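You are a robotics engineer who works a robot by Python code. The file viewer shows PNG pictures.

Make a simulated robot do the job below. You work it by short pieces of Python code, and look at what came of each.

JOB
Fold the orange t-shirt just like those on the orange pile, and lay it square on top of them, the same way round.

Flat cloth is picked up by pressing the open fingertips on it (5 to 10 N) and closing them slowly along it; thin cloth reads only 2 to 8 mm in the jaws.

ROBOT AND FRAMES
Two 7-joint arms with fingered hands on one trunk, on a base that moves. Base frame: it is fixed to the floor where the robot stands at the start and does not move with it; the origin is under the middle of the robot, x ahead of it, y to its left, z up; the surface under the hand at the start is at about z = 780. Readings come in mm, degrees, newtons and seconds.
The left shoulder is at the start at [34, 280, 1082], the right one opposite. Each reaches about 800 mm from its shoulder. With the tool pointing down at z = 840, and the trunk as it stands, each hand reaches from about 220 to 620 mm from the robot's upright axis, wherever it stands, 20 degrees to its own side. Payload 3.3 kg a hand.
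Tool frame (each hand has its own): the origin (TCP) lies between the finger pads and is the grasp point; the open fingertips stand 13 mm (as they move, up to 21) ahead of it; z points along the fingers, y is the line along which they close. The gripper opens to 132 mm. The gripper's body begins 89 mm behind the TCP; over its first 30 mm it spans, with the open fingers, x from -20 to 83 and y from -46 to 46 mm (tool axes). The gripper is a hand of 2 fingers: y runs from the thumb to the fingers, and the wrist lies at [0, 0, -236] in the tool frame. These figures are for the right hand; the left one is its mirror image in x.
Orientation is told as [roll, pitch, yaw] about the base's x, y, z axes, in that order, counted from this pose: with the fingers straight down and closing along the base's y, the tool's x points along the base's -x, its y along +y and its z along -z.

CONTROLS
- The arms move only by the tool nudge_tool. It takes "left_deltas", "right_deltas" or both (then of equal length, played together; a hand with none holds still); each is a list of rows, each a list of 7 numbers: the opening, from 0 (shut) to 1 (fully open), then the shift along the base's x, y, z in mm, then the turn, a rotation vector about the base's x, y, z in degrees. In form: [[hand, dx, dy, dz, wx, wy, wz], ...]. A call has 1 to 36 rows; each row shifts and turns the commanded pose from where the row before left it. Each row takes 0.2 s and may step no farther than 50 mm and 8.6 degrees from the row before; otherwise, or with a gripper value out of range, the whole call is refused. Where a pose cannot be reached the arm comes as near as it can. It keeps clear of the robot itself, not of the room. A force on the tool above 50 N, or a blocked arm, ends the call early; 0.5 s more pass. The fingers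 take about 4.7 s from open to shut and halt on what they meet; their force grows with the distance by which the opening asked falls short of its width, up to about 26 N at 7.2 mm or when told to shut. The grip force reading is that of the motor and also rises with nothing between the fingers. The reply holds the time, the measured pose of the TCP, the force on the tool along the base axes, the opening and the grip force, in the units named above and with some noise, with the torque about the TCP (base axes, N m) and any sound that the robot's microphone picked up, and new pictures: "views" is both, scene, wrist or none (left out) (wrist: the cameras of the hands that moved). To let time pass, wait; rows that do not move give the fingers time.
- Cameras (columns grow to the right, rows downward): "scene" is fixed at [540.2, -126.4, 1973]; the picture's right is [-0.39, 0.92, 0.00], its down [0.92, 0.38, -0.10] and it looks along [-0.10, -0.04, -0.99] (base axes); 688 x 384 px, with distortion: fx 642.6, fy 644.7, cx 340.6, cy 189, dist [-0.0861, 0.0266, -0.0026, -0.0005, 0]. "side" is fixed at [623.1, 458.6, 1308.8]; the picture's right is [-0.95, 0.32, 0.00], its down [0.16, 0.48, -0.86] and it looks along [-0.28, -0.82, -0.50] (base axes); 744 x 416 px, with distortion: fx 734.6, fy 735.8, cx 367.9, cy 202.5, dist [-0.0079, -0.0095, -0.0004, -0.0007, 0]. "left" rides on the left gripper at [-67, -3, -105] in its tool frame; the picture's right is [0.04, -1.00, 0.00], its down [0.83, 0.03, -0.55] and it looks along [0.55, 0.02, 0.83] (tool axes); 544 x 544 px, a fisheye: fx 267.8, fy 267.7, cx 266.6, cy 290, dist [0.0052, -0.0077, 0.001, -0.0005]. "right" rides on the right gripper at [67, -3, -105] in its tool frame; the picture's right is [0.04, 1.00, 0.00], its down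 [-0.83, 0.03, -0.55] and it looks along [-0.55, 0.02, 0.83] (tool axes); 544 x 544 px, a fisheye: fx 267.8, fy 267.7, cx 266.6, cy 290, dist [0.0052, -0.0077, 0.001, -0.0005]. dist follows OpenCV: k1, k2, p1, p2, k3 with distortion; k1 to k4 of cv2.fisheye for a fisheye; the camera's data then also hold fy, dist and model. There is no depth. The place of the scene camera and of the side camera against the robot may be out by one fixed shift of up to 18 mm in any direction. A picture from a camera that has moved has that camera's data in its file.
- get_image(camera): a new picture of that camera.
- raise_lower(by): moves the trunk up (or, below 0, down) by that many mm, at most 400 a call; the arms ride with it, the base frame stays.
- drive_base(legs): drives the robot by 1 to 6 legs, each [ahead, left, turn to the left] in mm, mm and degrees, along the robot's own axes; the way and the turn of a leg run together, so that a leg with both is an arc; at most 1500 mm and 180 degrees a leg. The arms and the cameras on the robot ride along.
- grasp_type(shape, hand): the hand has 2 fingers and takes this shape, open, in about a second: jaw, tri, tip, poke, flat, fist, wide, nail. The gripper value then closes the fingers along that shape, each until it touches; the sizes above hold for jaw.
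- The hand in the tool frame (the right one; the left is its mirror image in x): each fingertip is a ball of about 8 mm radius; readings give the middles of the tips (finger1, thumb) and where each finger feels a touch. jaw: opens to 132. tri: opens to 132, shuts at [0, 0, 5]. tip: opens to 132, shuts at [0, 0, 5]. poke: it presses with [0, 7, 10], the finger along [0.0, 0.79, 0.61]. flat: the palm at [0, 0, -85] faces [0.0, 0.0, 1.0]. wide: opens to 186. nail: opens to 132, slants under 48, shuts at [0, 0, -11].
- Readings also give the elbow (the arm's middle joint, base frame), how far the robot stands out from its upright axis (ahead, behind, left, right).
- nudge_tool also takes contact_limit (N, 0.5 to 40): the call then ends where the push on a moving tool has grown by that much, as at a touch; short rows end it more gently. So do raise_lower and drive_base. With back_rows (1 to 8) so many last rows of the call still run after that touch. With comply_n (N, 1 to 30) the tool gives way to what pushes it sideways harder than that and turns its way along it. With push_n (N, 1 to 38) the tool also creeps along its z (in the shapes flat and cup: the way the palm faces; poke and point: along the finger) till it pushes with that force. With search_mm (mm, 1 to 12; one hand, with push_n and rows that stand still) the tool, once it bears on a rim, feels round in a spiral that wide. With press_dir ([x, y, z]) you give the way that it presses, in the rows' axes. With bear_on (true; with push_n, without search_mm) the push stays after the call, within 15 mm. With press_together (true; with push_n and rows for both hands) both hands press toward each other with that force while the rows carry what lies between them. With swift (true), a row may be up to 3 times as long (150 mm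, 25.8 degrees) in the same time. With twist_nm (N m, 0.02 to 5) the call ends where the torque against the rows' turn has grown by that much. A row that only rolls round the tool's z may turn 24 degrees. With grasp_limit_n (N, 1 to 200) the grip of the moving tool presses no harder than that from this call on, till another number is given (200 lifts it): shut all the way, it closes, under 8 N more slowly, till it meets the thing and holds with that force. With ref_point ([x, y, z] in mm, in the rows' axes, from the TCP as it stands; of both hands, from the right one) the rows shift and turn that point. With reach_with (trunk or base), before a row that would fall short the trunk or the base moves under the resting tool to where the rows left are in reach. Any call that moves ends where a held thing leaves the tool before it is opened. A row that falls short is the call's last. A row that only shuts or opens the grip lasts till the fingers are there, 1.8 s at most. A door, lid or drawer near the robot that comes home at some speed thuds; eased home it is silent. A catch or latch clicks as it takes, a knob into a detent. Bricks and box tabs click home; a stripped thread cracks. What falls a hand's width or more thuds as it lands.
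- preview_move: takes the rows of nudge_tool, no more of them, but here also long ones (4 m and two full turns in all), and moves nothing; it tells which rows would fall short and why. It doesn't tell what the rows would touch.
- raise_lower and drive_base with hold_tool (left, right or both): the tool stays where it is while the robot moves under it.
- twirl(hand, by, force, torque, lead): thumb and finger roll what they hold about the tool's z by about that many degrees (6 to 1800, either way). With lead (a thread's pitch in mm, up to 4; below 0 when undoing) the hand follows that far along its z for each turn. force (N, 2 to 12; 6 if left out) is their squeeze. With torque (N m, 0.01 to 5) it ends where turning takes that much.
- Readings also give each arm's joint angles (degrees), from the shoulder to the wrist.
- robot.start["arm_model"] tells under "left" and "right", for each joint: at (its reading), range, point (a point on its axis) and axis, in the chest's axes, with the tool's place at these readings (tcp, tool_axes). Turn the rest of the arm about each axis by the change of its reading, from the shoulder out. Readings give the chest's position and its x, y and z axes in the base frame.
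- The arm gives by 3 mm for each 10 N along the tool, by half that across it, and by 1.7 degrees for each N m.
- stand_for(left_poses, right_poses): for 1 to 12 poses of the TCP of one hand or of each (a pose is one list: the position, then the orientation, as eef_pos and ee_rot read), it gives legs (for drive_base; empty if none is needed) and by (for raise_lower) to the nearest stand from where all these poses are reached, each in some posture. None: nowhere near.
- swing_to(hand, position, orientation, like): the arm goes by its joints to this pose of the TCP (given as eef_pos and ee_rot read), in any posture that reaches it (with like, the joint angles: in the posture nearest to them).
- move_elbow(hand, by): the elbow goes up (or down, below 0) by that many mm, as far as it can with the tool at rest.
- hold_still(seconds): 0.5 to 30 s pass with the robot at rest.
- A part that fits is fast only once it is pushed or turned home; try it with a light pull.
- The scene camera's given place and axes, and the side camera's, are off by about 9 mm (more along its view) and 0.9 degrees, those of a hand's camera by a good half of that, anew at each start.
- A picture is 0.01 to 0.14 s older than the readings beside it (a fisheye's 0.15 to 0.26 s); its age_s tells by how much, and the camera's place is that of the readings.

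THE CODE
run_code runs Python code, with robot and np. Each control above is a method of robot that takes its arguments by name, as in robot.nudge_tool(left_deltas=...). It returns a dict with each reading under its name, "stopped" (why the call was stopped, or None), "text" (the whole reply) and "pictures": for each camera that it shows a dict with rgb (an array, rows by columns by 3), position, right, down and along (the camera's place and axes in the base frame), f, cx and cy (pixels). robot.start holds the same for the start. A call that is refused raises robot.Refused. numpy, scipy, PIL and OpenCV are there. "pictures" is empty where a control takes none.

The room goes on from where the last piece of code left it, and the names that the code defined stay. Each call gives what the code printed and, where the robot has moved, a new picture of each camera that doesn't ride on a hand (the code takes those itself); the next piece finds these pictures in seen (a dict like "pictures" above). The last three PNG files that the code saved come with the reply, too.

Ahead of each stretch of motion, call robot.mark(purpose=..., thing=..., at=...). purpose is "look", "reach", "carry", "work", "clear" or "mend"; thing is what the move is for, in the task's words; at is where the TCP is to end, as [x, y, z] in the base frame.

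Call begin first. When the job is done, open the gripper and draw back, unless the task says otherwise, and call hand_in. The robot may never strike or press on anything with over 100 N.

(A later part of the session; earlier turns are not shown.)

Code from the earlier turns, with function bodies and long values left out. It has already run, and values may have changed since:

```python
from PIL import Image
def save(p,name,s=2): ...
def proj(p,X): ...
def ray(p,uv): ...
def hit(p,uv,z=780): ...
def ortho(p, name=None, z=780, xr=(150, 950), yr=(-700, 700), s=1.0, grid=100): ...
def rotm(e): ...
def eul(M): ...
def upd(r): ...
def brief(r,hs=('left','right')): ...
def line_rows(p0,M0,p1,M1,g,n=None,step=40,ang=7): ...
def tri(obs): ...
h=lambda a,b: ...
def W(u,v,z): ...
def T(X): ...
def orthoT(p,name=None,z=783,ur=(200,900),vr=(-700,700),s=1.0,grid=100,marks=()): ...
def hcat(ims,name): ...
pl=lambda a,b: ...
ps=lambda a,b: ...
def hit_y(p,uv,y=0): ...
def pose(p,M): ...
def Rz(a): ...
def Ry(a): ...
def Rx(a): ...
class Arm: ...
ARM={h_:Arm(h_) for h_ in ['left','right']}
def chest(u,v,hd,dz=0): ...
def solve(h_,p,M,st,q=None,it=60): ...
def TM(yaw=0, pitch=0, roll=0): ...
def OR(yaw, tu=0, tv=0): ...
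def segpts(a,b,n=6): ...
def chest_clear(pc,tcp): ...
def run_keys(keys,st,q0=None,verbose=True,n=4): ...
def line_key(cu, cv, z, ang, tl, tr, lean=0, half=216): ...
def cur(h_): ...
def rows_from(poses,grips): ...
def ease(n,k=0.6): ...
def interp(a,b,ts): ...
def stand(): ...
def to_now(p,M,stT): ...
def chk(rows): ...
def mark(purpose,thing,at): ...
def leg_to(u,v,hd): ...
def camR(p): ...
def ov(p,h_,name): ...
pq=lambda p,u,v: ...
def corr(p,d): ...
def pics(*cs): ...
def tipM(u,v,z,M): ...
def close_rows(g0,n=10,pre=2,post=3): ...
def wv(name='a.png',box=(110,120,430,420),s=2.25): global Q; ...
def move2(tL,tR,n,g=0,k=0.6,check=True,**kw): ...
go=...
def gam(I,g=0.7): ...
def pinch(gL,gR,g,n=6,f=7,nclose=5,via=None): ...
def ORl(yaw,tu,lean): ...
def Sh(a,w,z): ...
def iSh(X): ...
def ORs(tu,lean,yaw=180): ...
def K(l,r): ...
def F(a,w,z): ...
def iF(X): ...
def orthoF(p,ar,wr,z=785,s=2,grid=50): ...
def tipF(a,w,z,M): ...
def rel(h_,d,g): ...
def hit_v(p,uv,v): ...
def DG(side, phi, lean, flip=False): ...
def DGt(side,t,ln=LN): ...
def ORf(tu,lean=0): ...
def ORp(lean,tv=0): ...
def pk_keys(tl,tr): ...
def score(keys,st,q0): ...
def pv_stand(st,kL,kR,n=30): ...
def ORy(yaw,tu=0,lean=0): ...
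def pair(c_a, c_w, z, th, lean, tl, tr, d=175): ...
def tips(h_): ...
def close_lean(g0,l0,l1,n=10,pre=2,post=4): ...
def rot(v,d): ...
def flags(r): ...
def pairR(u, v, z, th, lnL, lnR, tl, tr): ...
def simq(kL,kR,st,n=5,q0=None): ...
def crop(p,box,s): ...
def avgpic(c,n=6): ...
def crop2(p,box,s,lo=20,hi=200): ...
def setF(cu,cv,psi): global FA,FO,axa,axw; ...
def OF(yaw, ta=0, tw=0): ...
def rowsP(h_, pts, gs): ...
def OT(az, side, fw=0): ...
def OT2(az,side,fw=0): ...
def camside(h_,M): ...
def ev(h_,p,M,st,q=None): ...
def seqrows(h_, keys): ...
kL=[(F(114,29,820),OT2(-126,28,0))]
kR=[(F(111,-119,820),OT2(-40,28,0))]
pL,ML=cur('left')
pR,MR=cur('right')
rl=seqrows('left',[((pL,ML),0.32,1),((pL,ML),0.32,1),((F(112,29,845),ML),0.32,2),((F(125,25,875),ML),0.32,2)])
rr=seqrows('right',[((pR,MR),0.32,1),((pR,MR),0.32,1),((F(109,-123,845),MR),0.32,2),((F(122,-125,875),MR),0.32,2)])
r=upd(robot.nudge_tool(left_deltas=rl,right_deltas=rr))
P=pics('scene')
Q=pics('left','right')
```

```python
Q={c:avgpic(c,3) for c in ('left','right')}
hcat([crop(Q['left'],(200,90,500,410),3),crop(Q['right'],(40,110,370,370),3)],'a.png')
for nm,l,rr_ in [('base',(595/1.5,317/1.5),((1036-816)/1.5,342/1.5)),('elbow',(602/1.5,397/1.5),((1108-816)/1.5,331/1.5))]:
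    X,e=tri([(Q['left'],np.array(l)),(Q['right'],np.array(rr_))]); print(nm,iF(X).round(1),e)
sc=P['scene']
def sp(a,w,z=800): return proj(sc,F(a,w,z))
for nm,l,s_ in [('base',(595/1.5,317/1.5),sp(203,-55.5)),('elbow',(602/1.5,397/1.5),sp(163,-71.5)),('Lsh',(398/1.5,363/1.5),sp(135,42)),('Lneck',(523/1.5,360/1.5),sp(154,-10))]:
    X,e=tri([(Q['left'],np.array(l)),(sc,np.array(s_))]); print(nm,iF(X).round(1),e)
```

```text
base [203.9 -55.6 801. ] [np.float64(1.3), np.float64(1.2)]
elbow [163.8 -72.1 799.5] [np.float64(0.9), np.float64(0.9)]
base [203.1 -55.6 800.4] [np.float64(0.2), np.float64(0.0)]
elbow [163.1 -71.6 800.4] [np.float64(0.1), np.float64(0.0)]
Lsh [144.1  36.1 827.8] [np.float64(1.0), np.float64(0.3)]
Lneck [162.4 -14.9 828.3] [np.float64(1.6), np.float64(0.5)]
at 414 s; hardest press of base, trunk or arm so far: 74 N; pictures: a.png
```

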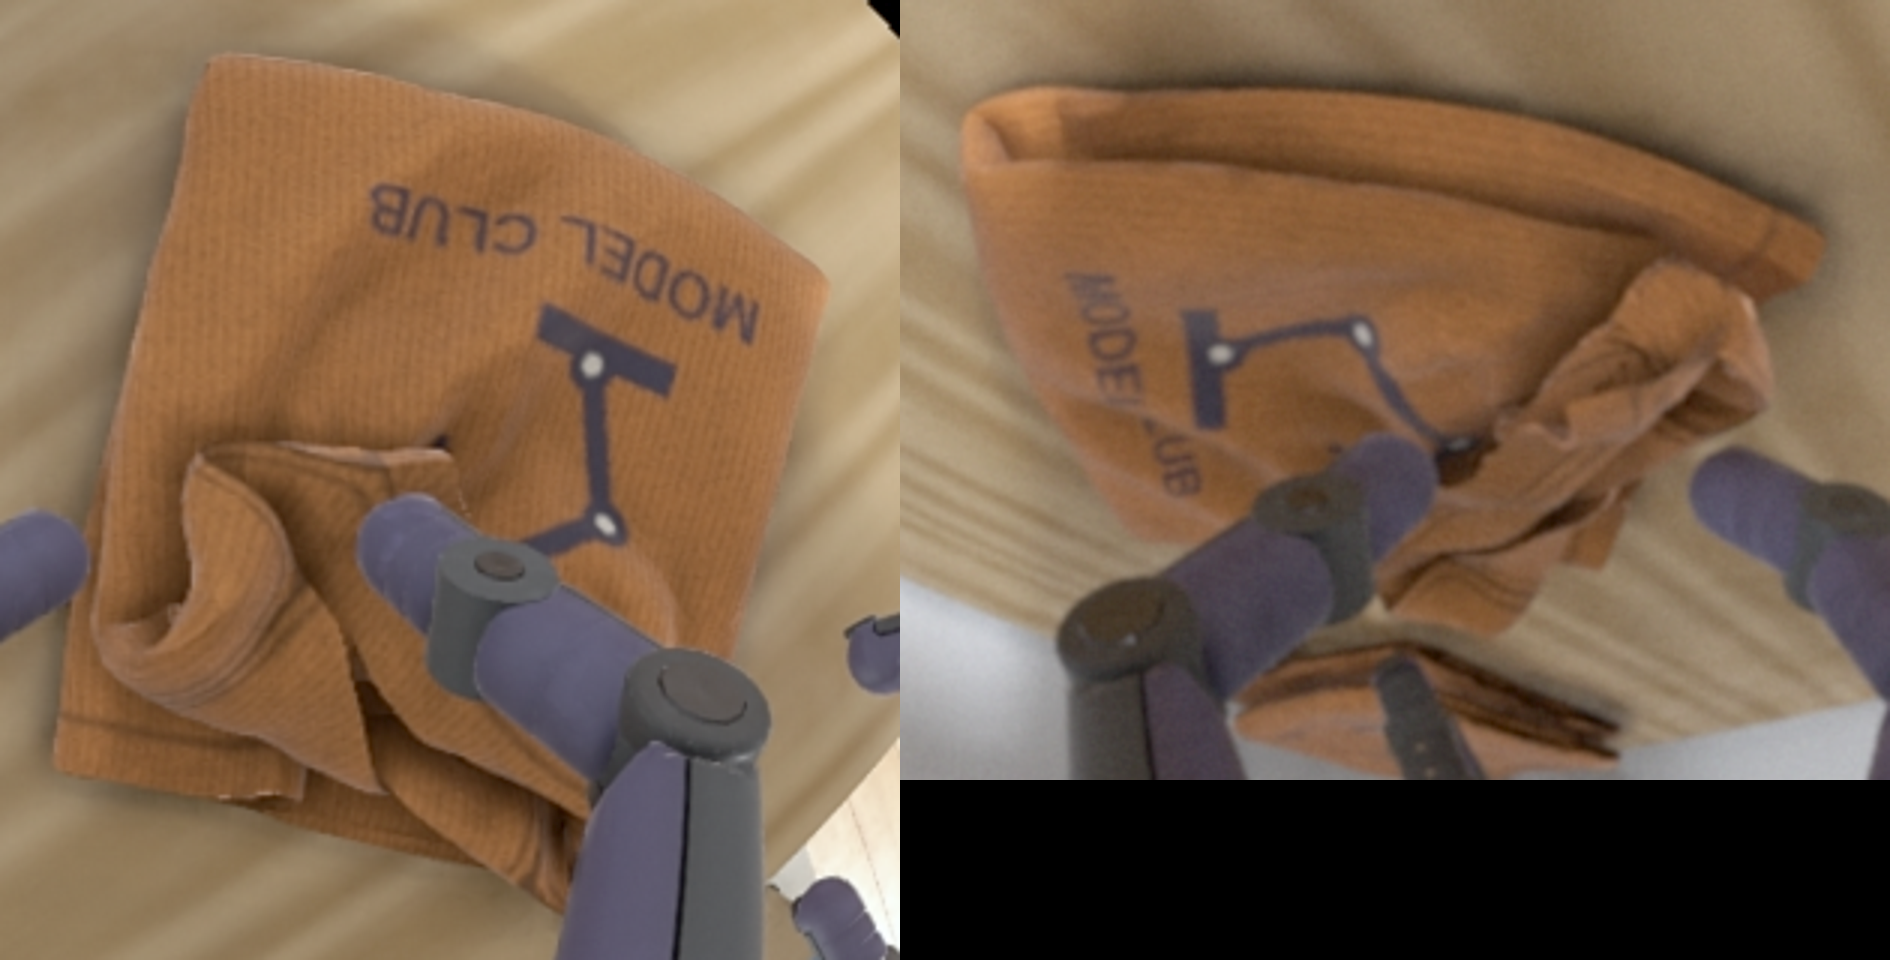

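```python
for lean in (0,8,16):
  for az in (-140,-132):
    ML=OT2(az,lean,0); print('lean',lean,'az',az)
    kL=[tipF(186,8,860,ML),tipF(186,8,816,ML),tipF(90,6,812,ML),tipF(20,3,804,ML)]
    MR=OT2(-40,28,0)
    kR=[tipF(135,-103,850,MR),tipF(135,-103,812,MR),tipF(85,-106,811,MR),tipF(25,-112,803,MR)]
    simq(kL,kR if (lean==0 and az==-140) else [],stand())
```

```text
lean 0 az -140
l 1 [ 121.  -21. -145.   50.  -46.   59. -143.] 4 1 elb [ 267.  316. 1182.]
l 2 [ 116.  -21. -145.   49.  -45.   54. -142.] 3 1 elb [ 276.  315. 1157.]
l 3 [ 119.    2. -123.   84.  -60.   28. -144.] 0 0 elb [ 299.  419. 1189.]
l 4 [ 121.   14. -123.  105.  -59.   19. -138.] 0 0 elb [ 296.  483. 1198.]
r 1 [ 116.   10. -104.  115.  -54.   -7.   52.] 0 0 elb [ 259. -149. 1182.]
r 2 [ 111.    9. -108.  114.  -52.  -13.   50.] 0 0 elb [ 268. -145. 1156.]
r 3 [ 110.    0. -105.  115.  -55.  -16.   59.] 0 0 elb [ 270. -100. 1156.]
r 4 [ 109.  -11. -102.  113.  -60.  -18.   69.] 0 0 elb [ 266.  -43. 1148.]
lean 0 az -132
l 1 [ 121.  -21. -145.   50.  -46.   59. -135.] 4 1 elb [ 267.  316. 1182.]
l 2 [ 116.  -21. -145.   49.  -45.   54. -134.] 3 1 elb [ 276.  315. 1157.]
l 3 [ 119.    2. -123.   84.  -61.   28. -136.] 0 0 elb [ 300.  419. 1188.]
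l 4 [ 121.   14. -123.  105.  -59.   19. -130.] 0 0 elb [ 296.  483. 1198.]
lean 8 az -140
l 1 [ 120.  -11. -125.   59.  -58.   38. -149.] 0 0 elb [ 284.  358. 1189.]
l 2 [ 114.  -10. -125.   60.  -57.   32. -150.] 0 0 elb [ 295.  360. 1161.]
l 3 [ 118.   11. -119.   95.  -57.   17. -140.] 0 0 elb [ 302.  462. 1188.]
l 4 [ 120.   22. -120.  114.  -57.    9. -136.] 0 0 elb [ 291.  522. 1191.]
lean 8 az -132
l 1 [ 119.  -11. -124.   59.  -60.   36. -142.] 0 0 elb [ 284.  356. 1187.]
l 2 [ 113.  -10. -123.   59.  -60.   30. -143.] 0 0 elb [ 295.  358. 1159.]
l 3 [ 119.   10. -119.   96.  -57.   16. -131.] 0 0 elb [ 301.  459. 1189.]
l 4 [ 121.   21. -120.  114.  -57.    8. -127.] 0 0 elb [ 292.  518. 1194.]
lean 16 az -140
l 1 [ 120.    0. -118.   76.  -54.   23. -144.] 0 0 elb [ 295.  409. 1195.]
l 2 [ 114.    0. -118.   76.  -53.   17. -145.] 0 0 elb [ 306.  409. 1166.]
l 3 [ 117.   18. -117.  105.  -54.    6. -138.] 0 0 elb [ 301.  501. 1179.]
l 4 [ 118.   30. -118.  122.  -55.   -1. -136.] 0 0 elb [ 285.  559. 1177.]
lean 16 az -132
l 1 [ 120.   -1. -118.   76.  -56.   21. -135.] 0 0 elb [ 294.  404. 1196.]
l 2 [ 113.   -1. -117.   76.  -55.   15. -136.] 0 0 elb [ 305.  405. 1165.]
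l 3 [ 117.   17. -117.  106.  -55.    4. -129.] 0 0 elb [ 301.  493. 1182.]
l 4 [ 119.   28. -118.  123.  -56.   -3. -126.] 0 0 elb [ 287.  550. 1182.]
at 414 s; hardest press of base, trunk or arm so far: 74 N; pictures: none, as the robot has not moved
```

```python
ML=OT2(-138,16,0); MR=OT2(-40,28,0)
kL=[tipF(178,10,862,OT2(-136,18,0)),tipF(188,8,838,ML),tipF(188,8,817,ML)]
kR=[tipF(135,-112,862,MR),tipF(142,-102,835,MR),tipF(140,-102,812,MR)]
simq(kL,kR,stand())
mark('reach','orange t-shirt',kL[-1][0])
r=go(kL,kR,10,g=(0.22,0.06))
if r:
    flags(r); print(tips('left'),tips('right')); P=pics('scene'); Q=pics('left','right')
    hcat([gam(Image.fromarray(Q[c]['rgb']).resize((816,816))) for c in Q],'b.png')
    orthoF(P['scene'],(-60,360),(-220,200),800,2.4).save('c.png')
```

```text
l 1 [ 120.    4. -117.   82.  -54.   18. -138.] 0 0 elb [ 296.  426. 1199.]
l 2 [ 116.   -0. -117.   75.  -55.   19. -143.] 0 0 elb [ 301.  407. 1179.]
l 3 [ 113.   -0. -117.   75.  -54.   16. -144.] 0 0 elb [ 306.  407. 1164.]
r 1 [ 118.   11. -103.  118.  -55.   -6.   54.] 0 0 elb [ 254. -154. 1192.]
r 2 [ 114.   10. -106.  115.  -52.   -9.   50.] 0 0 elb [ 262. -152. 1172.]
r 3 [ 111.   10. -108.  114.  -51.  -12.   49.] 0 0 elb [ 267. -148. 1156.]
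t 415.9 stopped None
left [436.5 251.4 821.9] [  0.3 -15.7 -38.5] F [0.5, 0.2, 0.6] w 28.4 gf 0.0 q [ 116.   -0. -120.   77.  -52.   18. -140.]
right [323.7 206.1 815.9] [ -0.2 -27.9  59.9] F [-0.1, 0.2, 0.4] w 8.7 gf 0.1 q [ 108.   10. -104.  115.  -56.  -14.   48.]
['hardest press of base, trunk or arm so far: 74 N', 'stops so far: 1']
[array([185. ,  29.7, 817.2]), array([191.5, -14.6, 817.2])] [array([ 129.3, -105.4,  811.6]), array([152.2, -98.2, 811.7])]
at 416 s; hardest press of base, trunk or arm so far: 74 N; pictures: scene, side, b.png, c.png
```

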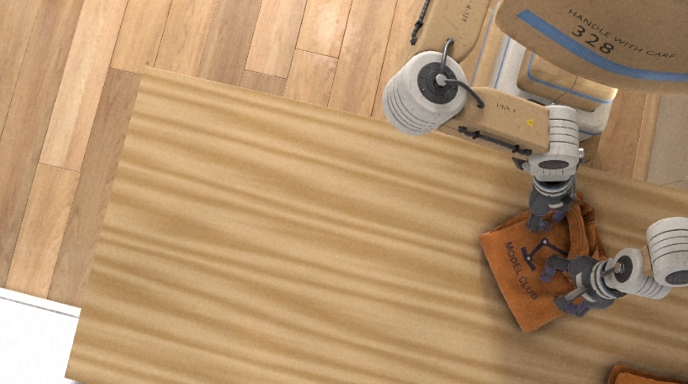

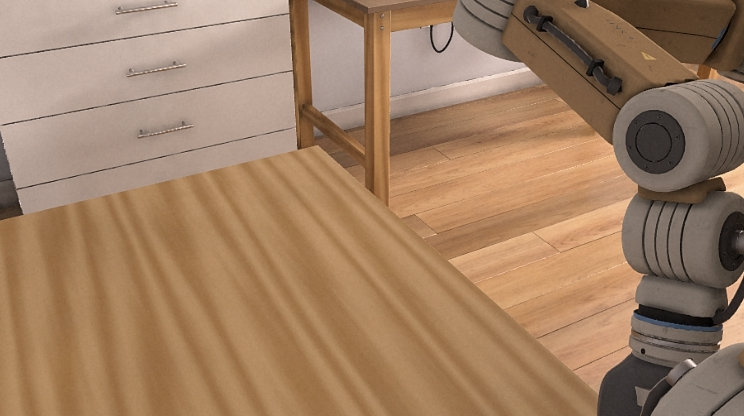

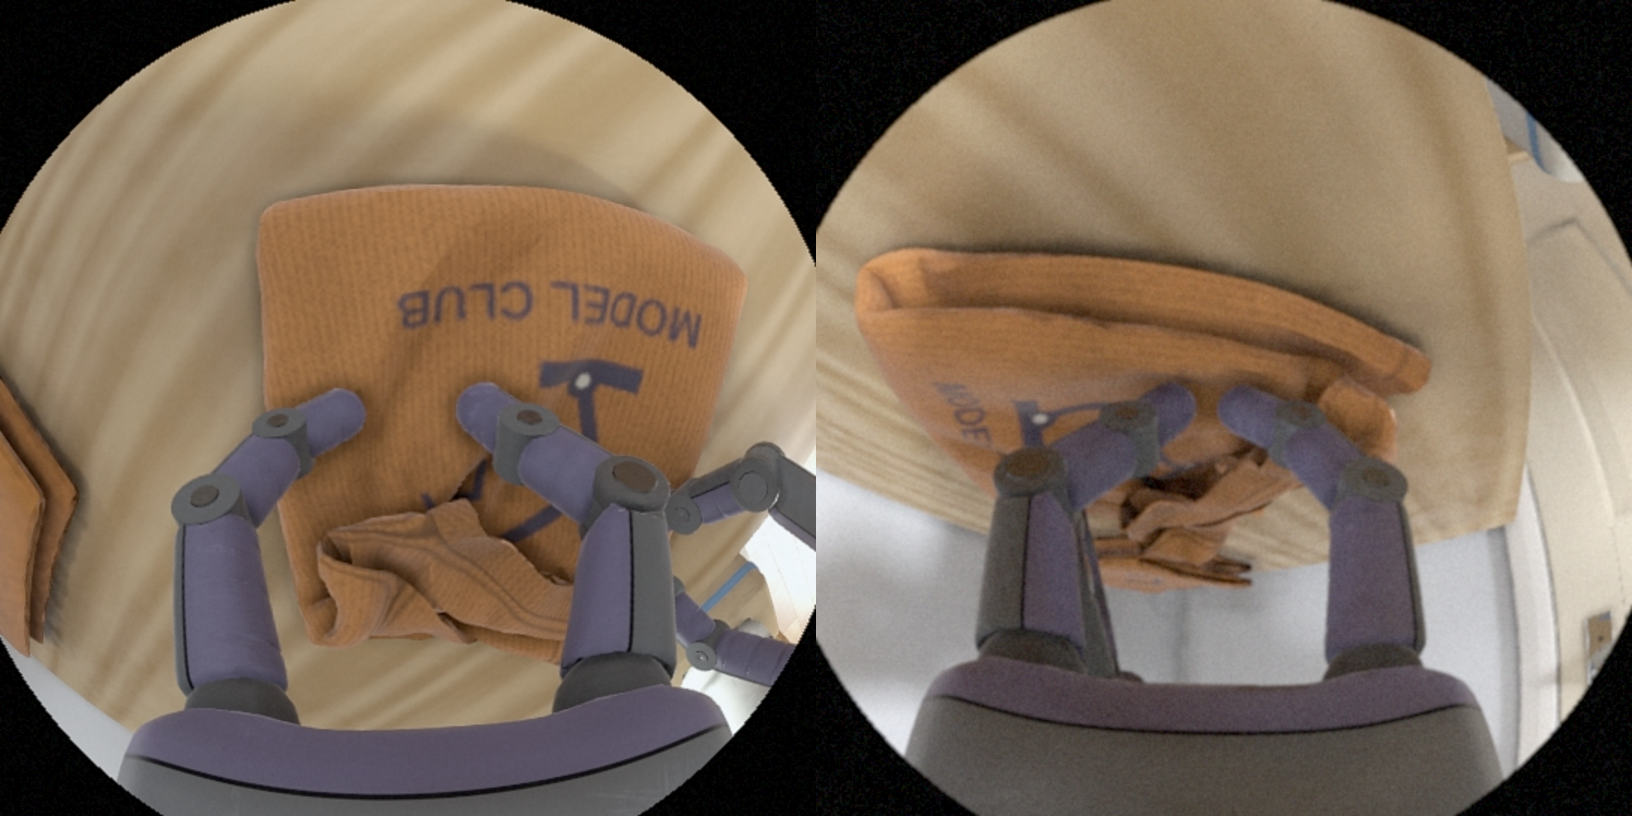

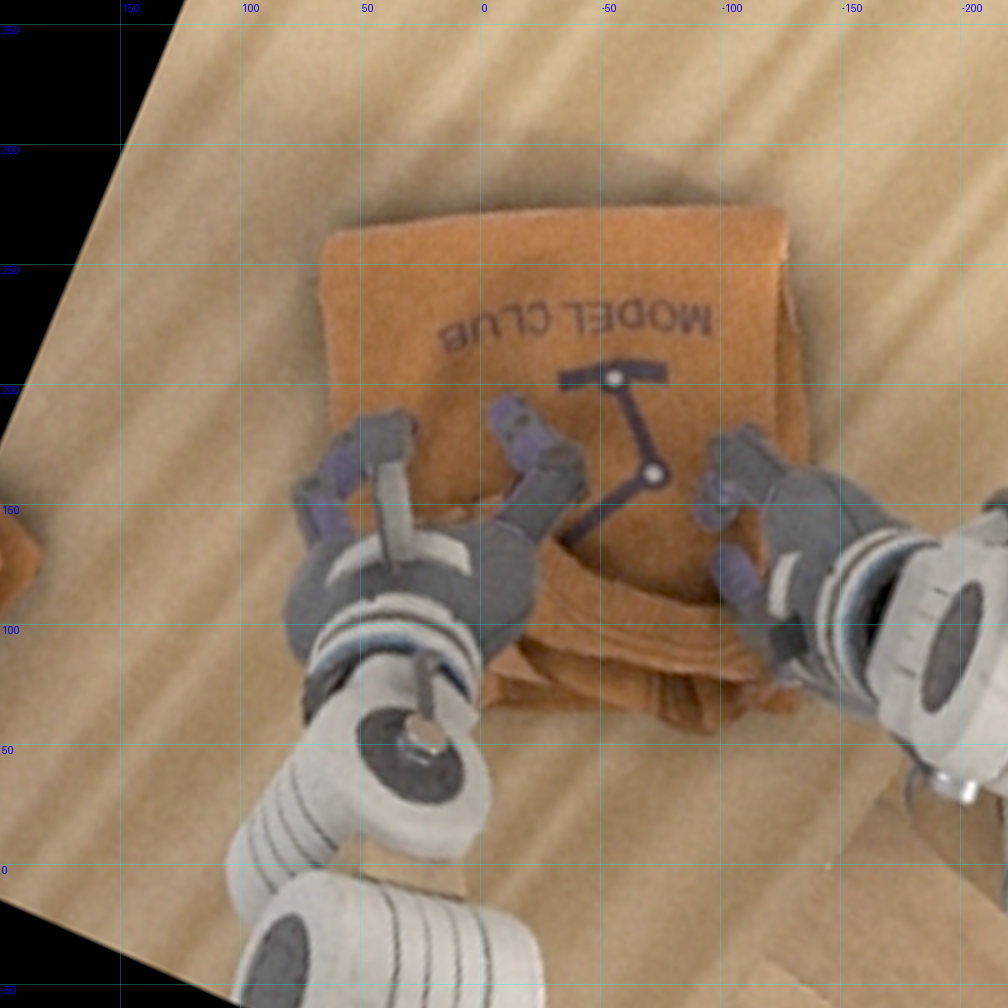

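```python
kL=[tipF(130,8,816,OT2(-138,12,0)),tipF(66,6,815,OT2(-138,6,0))]
kR=[tipF(115,-103,812,OT2(-39,28,-9)),tipF(72,-107,811,OT2(-38,30,-18))]
simq(kL,kR,stand())
mark('work','orange t-shirt',kL[-1][0])
r=go(kL,kR,14,g=(0.22,0.06))
if r:
    flags(r); print(tips('left'),tips('right')); P=pics('scene'); Q=pics('left','right')
    hcat([gam(Image.fromarray(Q[c]['rgb']).resize((816,816))) for c in Q],'b.png')
    orthoF(P['scene'],(-60,360),(-220,200),800,2.4).save('c.png')
```

```text
l 1 [ 117.    7. -118.   89.  -56.   15. -140.] 0 0 elb [ 305.  444. 1180.]
l 2 [ 120.   13. -120.  100.  -58.   17. -137.] 0 0 elb [ 298.  473. 1196.]
r 1 [ 104.   13. -103.  111.  -50.   -6.   40.] 0 0 elb [ 270. -166. 1128.]
r 2 [ 100.   13. -101.  109.  -44.   -2.   35.] 0 0 elb [ 273. -167. 1106.]
t 419.3 stopped None
left [349.4 338.2 819.9] [ -0.4  -6.4 -38.4] F [0.5, 0.1, 0.4] w 28.4 gf 0.0 q [ 122.   14. -121.  102.  -56.   17. -135.]
right [274.2 251.6 815.7] [ 17.6 -30.2  61.6] F [0.1, -0.6, 0.3] w 8.7 gf 0.1 q [ 101.   13. -102.  110.  -44.   -2.   36.]
['hardest press of base, trunk or arm so far: 74 N', 'stops so far: 1']
[array([ 61.3,  28.5, 815. ]), array([ 67.8, -15.8, 815.4])] [array([  61.8, -110.9,  814.7]), array([ 82.3, -99.9, 808.5])]
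at 419 s; hardest press of base, trunk or arm so far: 74 N; pictures: scene, side, b.png, c.png
```

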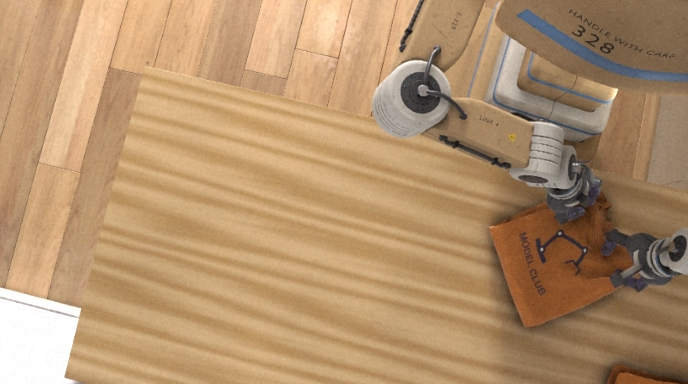

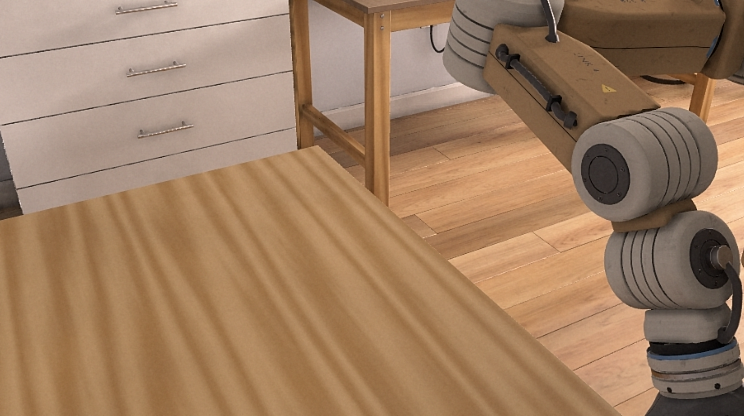

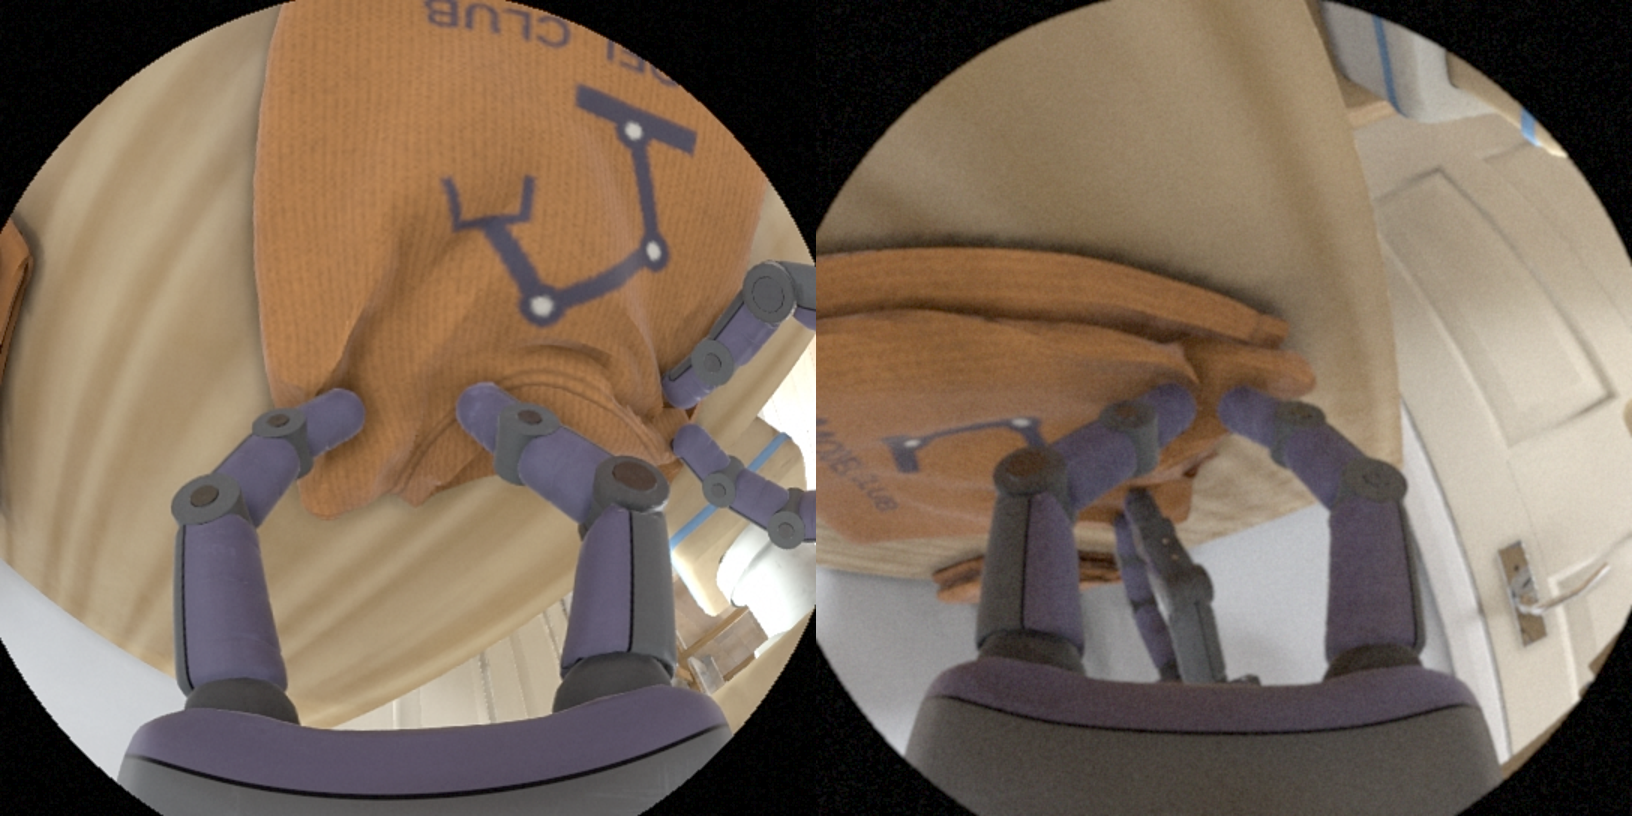

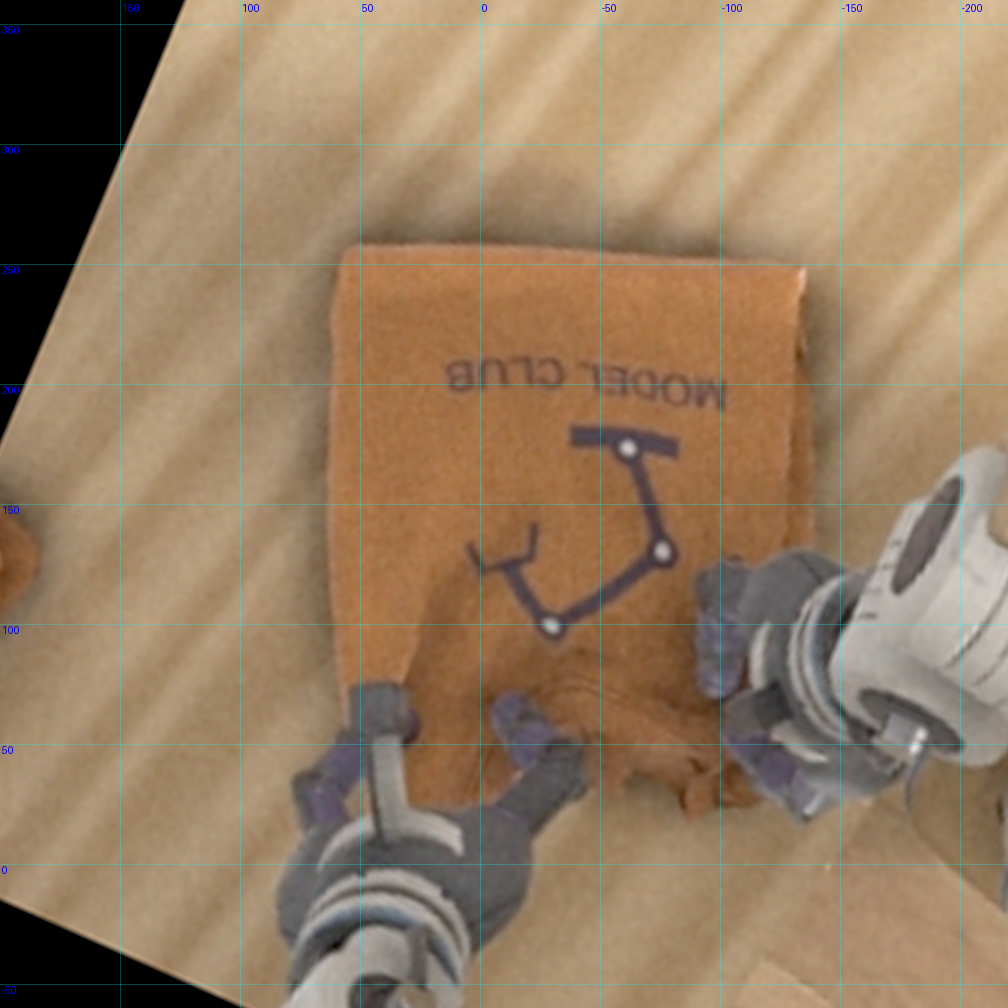

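```python
kL=[tipF(66,8,850,OT2(-138,8,0)),tipF(85,25,905,OT2(-138,14,0))]
kR=[tipF(74,-110,846,OT2(-38,30,-18)),tipF(110,-150,900,OT2(-40,28,-8))]
simq(kL,kR,stand())
mark('clear','orange t-shirt',kL[-1][0])
r=go(kL,kR,7,g=(0.3,0.3))
if r:
    flags(r); P=pics('scene'); Q=pics('left','right')
    hcat([gam(Image.fromarray(Q[c]['rgb']).resize((816,816))) for c in Q],'b.png')
    hcat([orthoF(P['scene'],(-60,300),(-200,130),800,2.6),orthoF(Q['left'],(-60,300),(-200,130),800,2.6)],'c.png')
```

```text
l 1 [ 126.   15. -120.  102.  -57.   20. -136.] 0 0 elb [ 285.  484. 1220.]
l 2 [ 132.   18. -119.  100.  -56.   24. -138.] 0 0 elb [ 268.  500. 1244.]
r 1 [105.  14. -99. 111. -46.   2.  39.] 0 0 elb [ 268. -172. 1131.]
r 2 [118.  18. -94. 125. -56.   2.  56.] 0 0 elb [ 243. -190. 1197.]
t 421.1 stopped None
left [375.2 337.4 910.1] [  0.2 -14.  -38.4] F [0.4, 0.2, 0.3] w 38.6 gf 0.0 q [ 131.   19. -116.  102.  -58.   23. -138.]
right [269.1 192.9 904. ] [  8.4 -28.1  59.5] F [-0.3, 0.1, 0.3] w 40.6 gf 0.1 q [118.  19. -94. 126. -57.   2.  57.]
['hardest press of base, trunk or arm so far: 74 N', 'stops so far: 1']
at 421 s; hardest press of base, trunk or arm so far: 74 N; pictures: scene, side, b.png, c.png
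```

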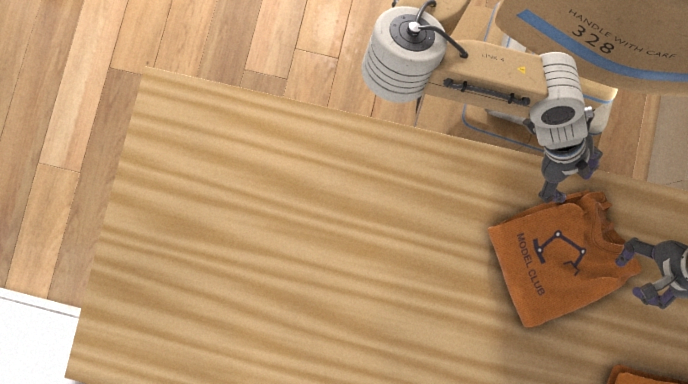

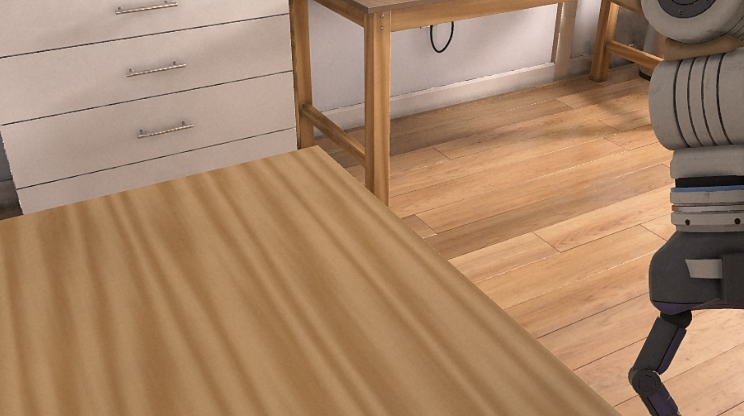

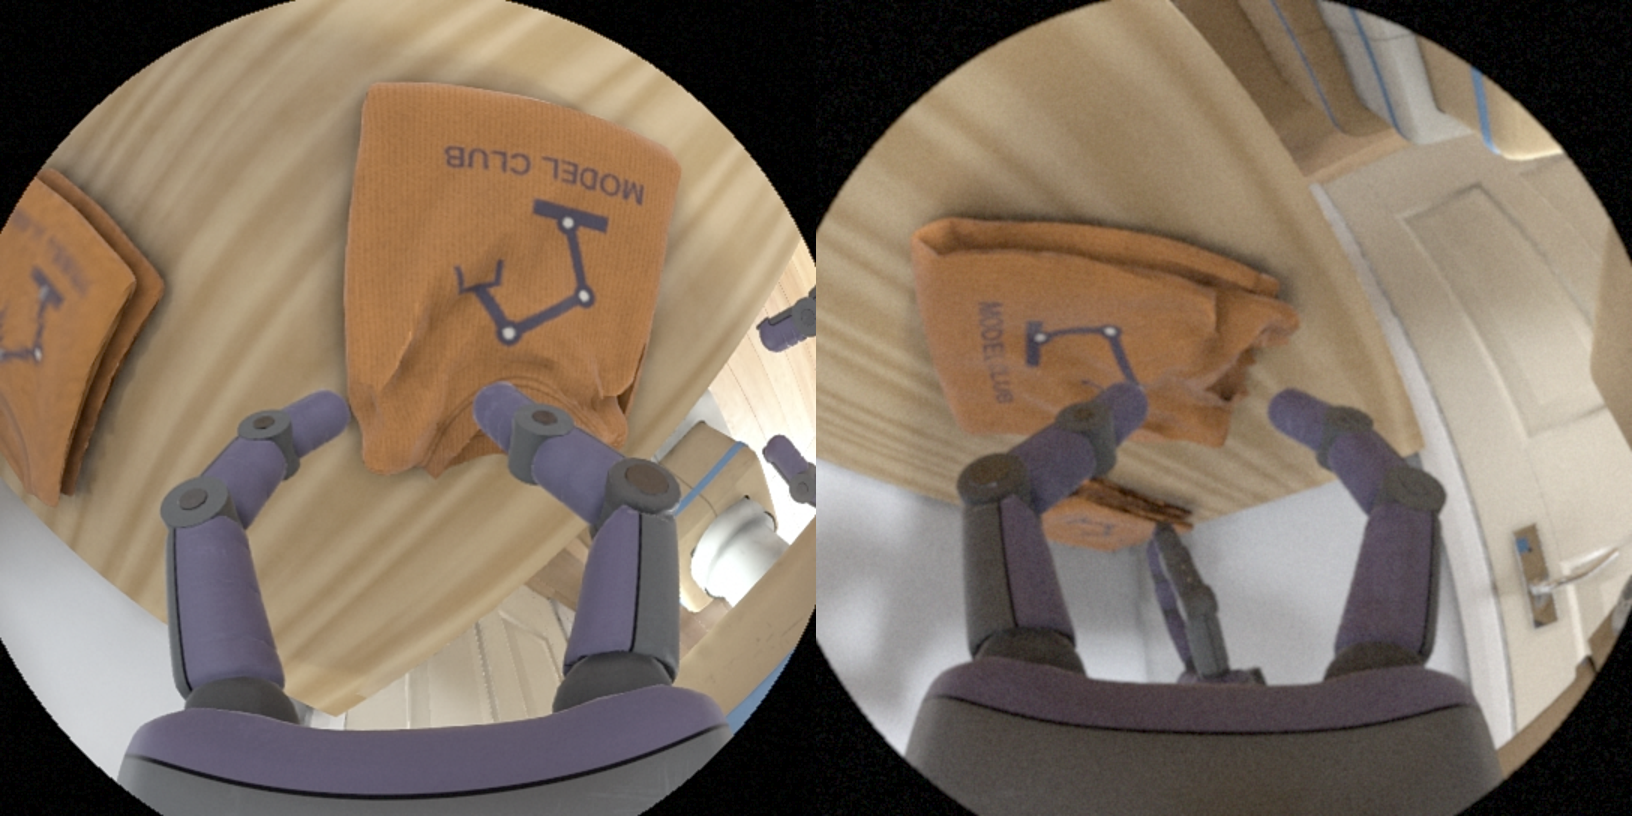

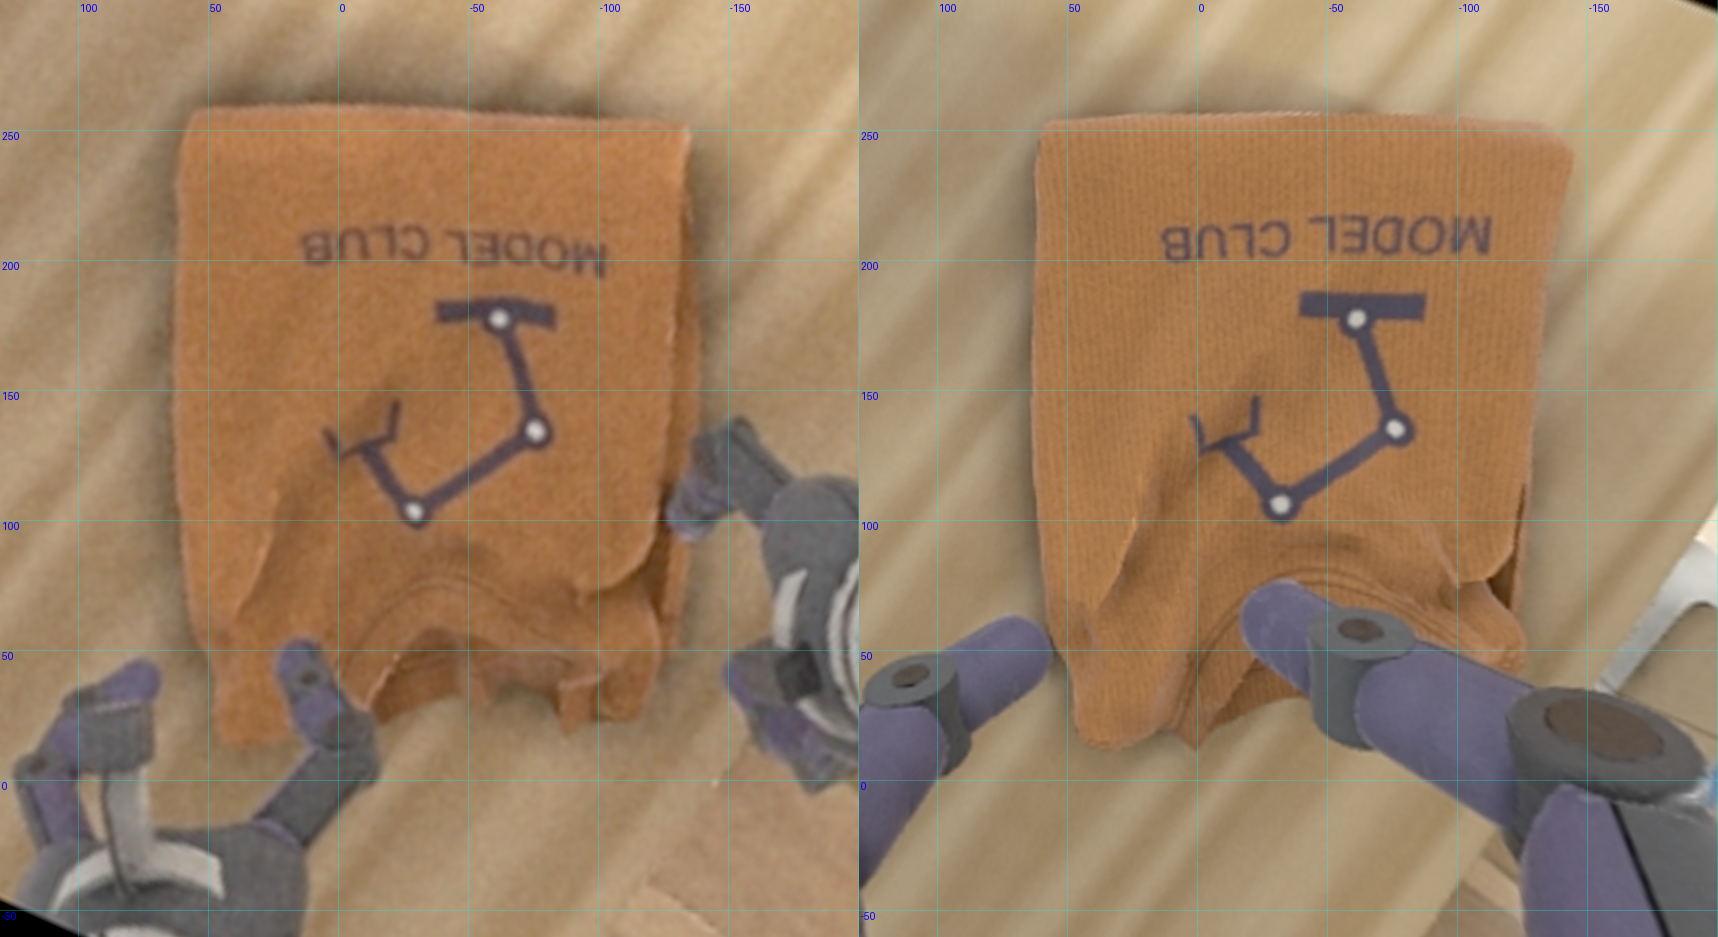

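```python
Q={c:avgpic(c,6) for c in ('left','right')}; S=avgpic('scene',8)
hcat([crop(Q['left'],(210,140,450,340),4),crop(Q['right'],(170,140,350,320),5)],'a.png')
hcat([orthoF(S,(-20,160),(-170,100),800,4)],'b.png')
```

```text
at 421 s; hardest press of base, trunk or arm so far: 74 N; pictures: a.png, b.png
```

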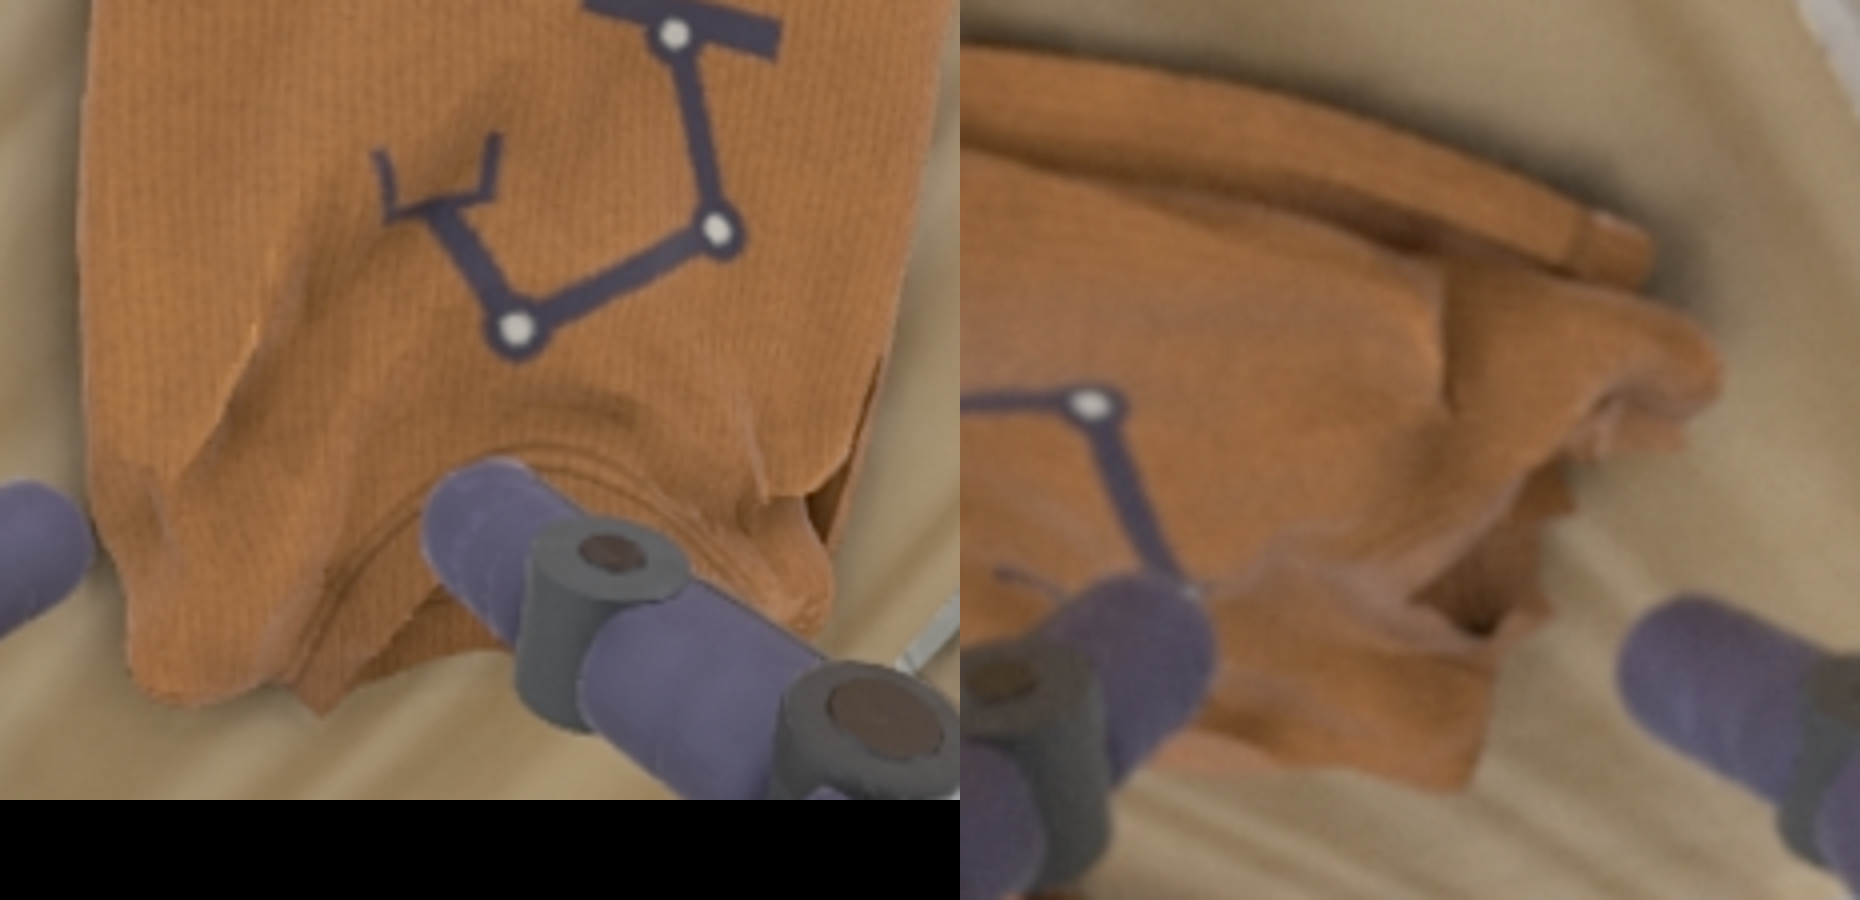

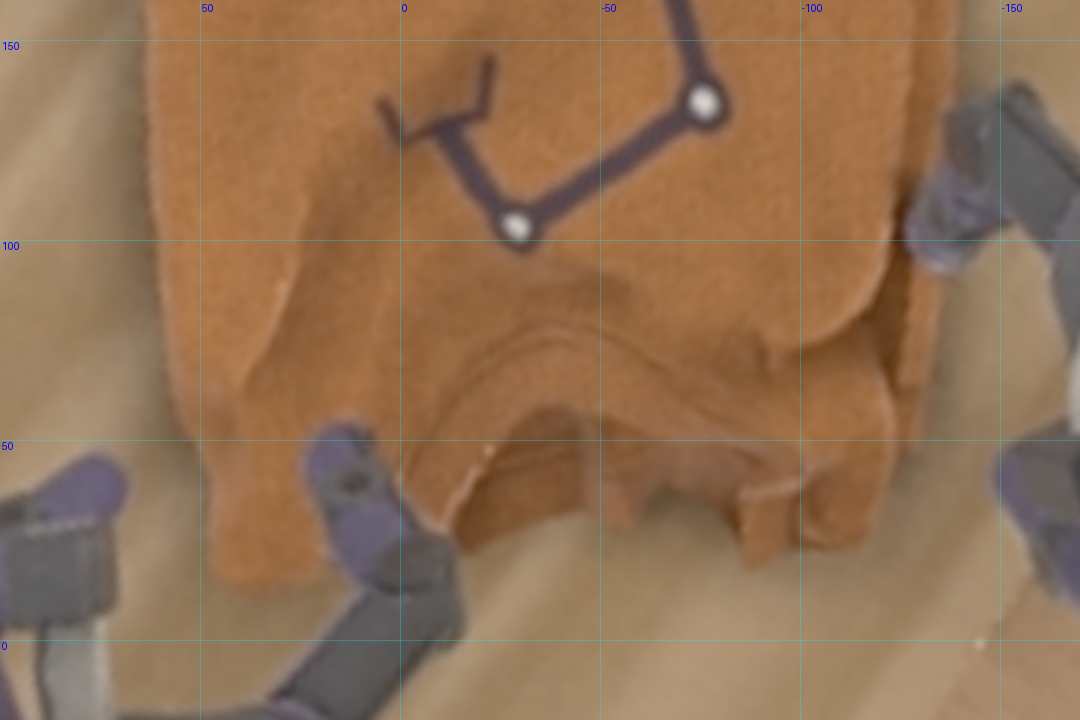

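```python
print(ARM['left'].__class__.__dict__.keys())
qL0=np.array([115,10,-118,80,-52,0,-150.]); qR0=np.array([110,0,-100,80,-55,-10,-30.])
def lean(az_close,lu,lv,cam):
    # closing axis along table azimuth az_close; fingers lean lu toward az_close, lv toward az_close+90
    return OT2(az_close,lv,lu) if cam==0 else OT2(az_close+180,-lv,-lu)
for st in [(115,205,-5),(115,205,0),(115,205,5),(115,205,10),(115,205,15),(105,205,20)]:
    out=[]
    for lu in (0,10,20,25,30,35,40,45,50):
        M=lean(0,lu,10,1)
        q,e,el=ev('left',W(760,500,838),M,st,qL0)
        if e<3 and q[3]>20: out.append((lu,q.round().tolist(),el.round().tolist())); break
    print(st,'L',out)
    for lu in (10,20,30,40):
        for lv in (10,20,25,30,35,40,45,50,55):
            M=lean(0,lu,lv,0)
            q,e,el=ev('right',W(610,500,838),M,st,qR0)
            if e<3 and q[3]>20 and q[1]>-10: print('    R',lu,lv,q.round().tolist(),el.round().tolist()); break
```

```text
dict_keys(['__module__', '__firstlineno__', '__init__', 'fk', 'ik', '__static_attributes__', '__dict__', '__weakref__', '__doc__'])
(115, 205, -5) L []
(115, 205, 0) L []
(115, 205, 5) L []
(115, 205, 10) L []
(115, 205, 15) L []
    R 10 50 [88.0, -9.0, -91.0, 49.0, -35.0, 0.0, -14.0] [473.0, 87.0, 1050.0]
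    R 20 50 [85.0, -8.0, -90.0, 60.0, -33.0, -19.0, -12.0] [476.0, 80.0, 1039.0]
    R 30 50 [82.0, -9.0, -90.0, 65.0, -31.0, -36.0, -11.0] [469.0, 87.0, 1025.0]
(105, 205, 20) L []
    R 10 45 [90.0, -5.0, -91.0, 52.0, -41.0, -2.0, -11.0] [486.0, 100.0, 1063.0]
    R 20 40 [91.0, -9.0, -91.0, 55.0, -46.0, -17.0, -7.0] [476.0, 116.0, 1068.0]
    R 30 45 [87.0, -6.0, -91.0, 66.0, -40.0, -36.0, -4.0] [481.0, 105.0, 1044.0]
    R 40 45 [82.0, -10.0, -89.0, 67.0, -37.0, -52.0, -7.0] [467.0, 119.0, 1024.0]
at 421 s; hardest press of base, trunk or arm so far: 74 N; pictures: none, as the robot has not moved
```

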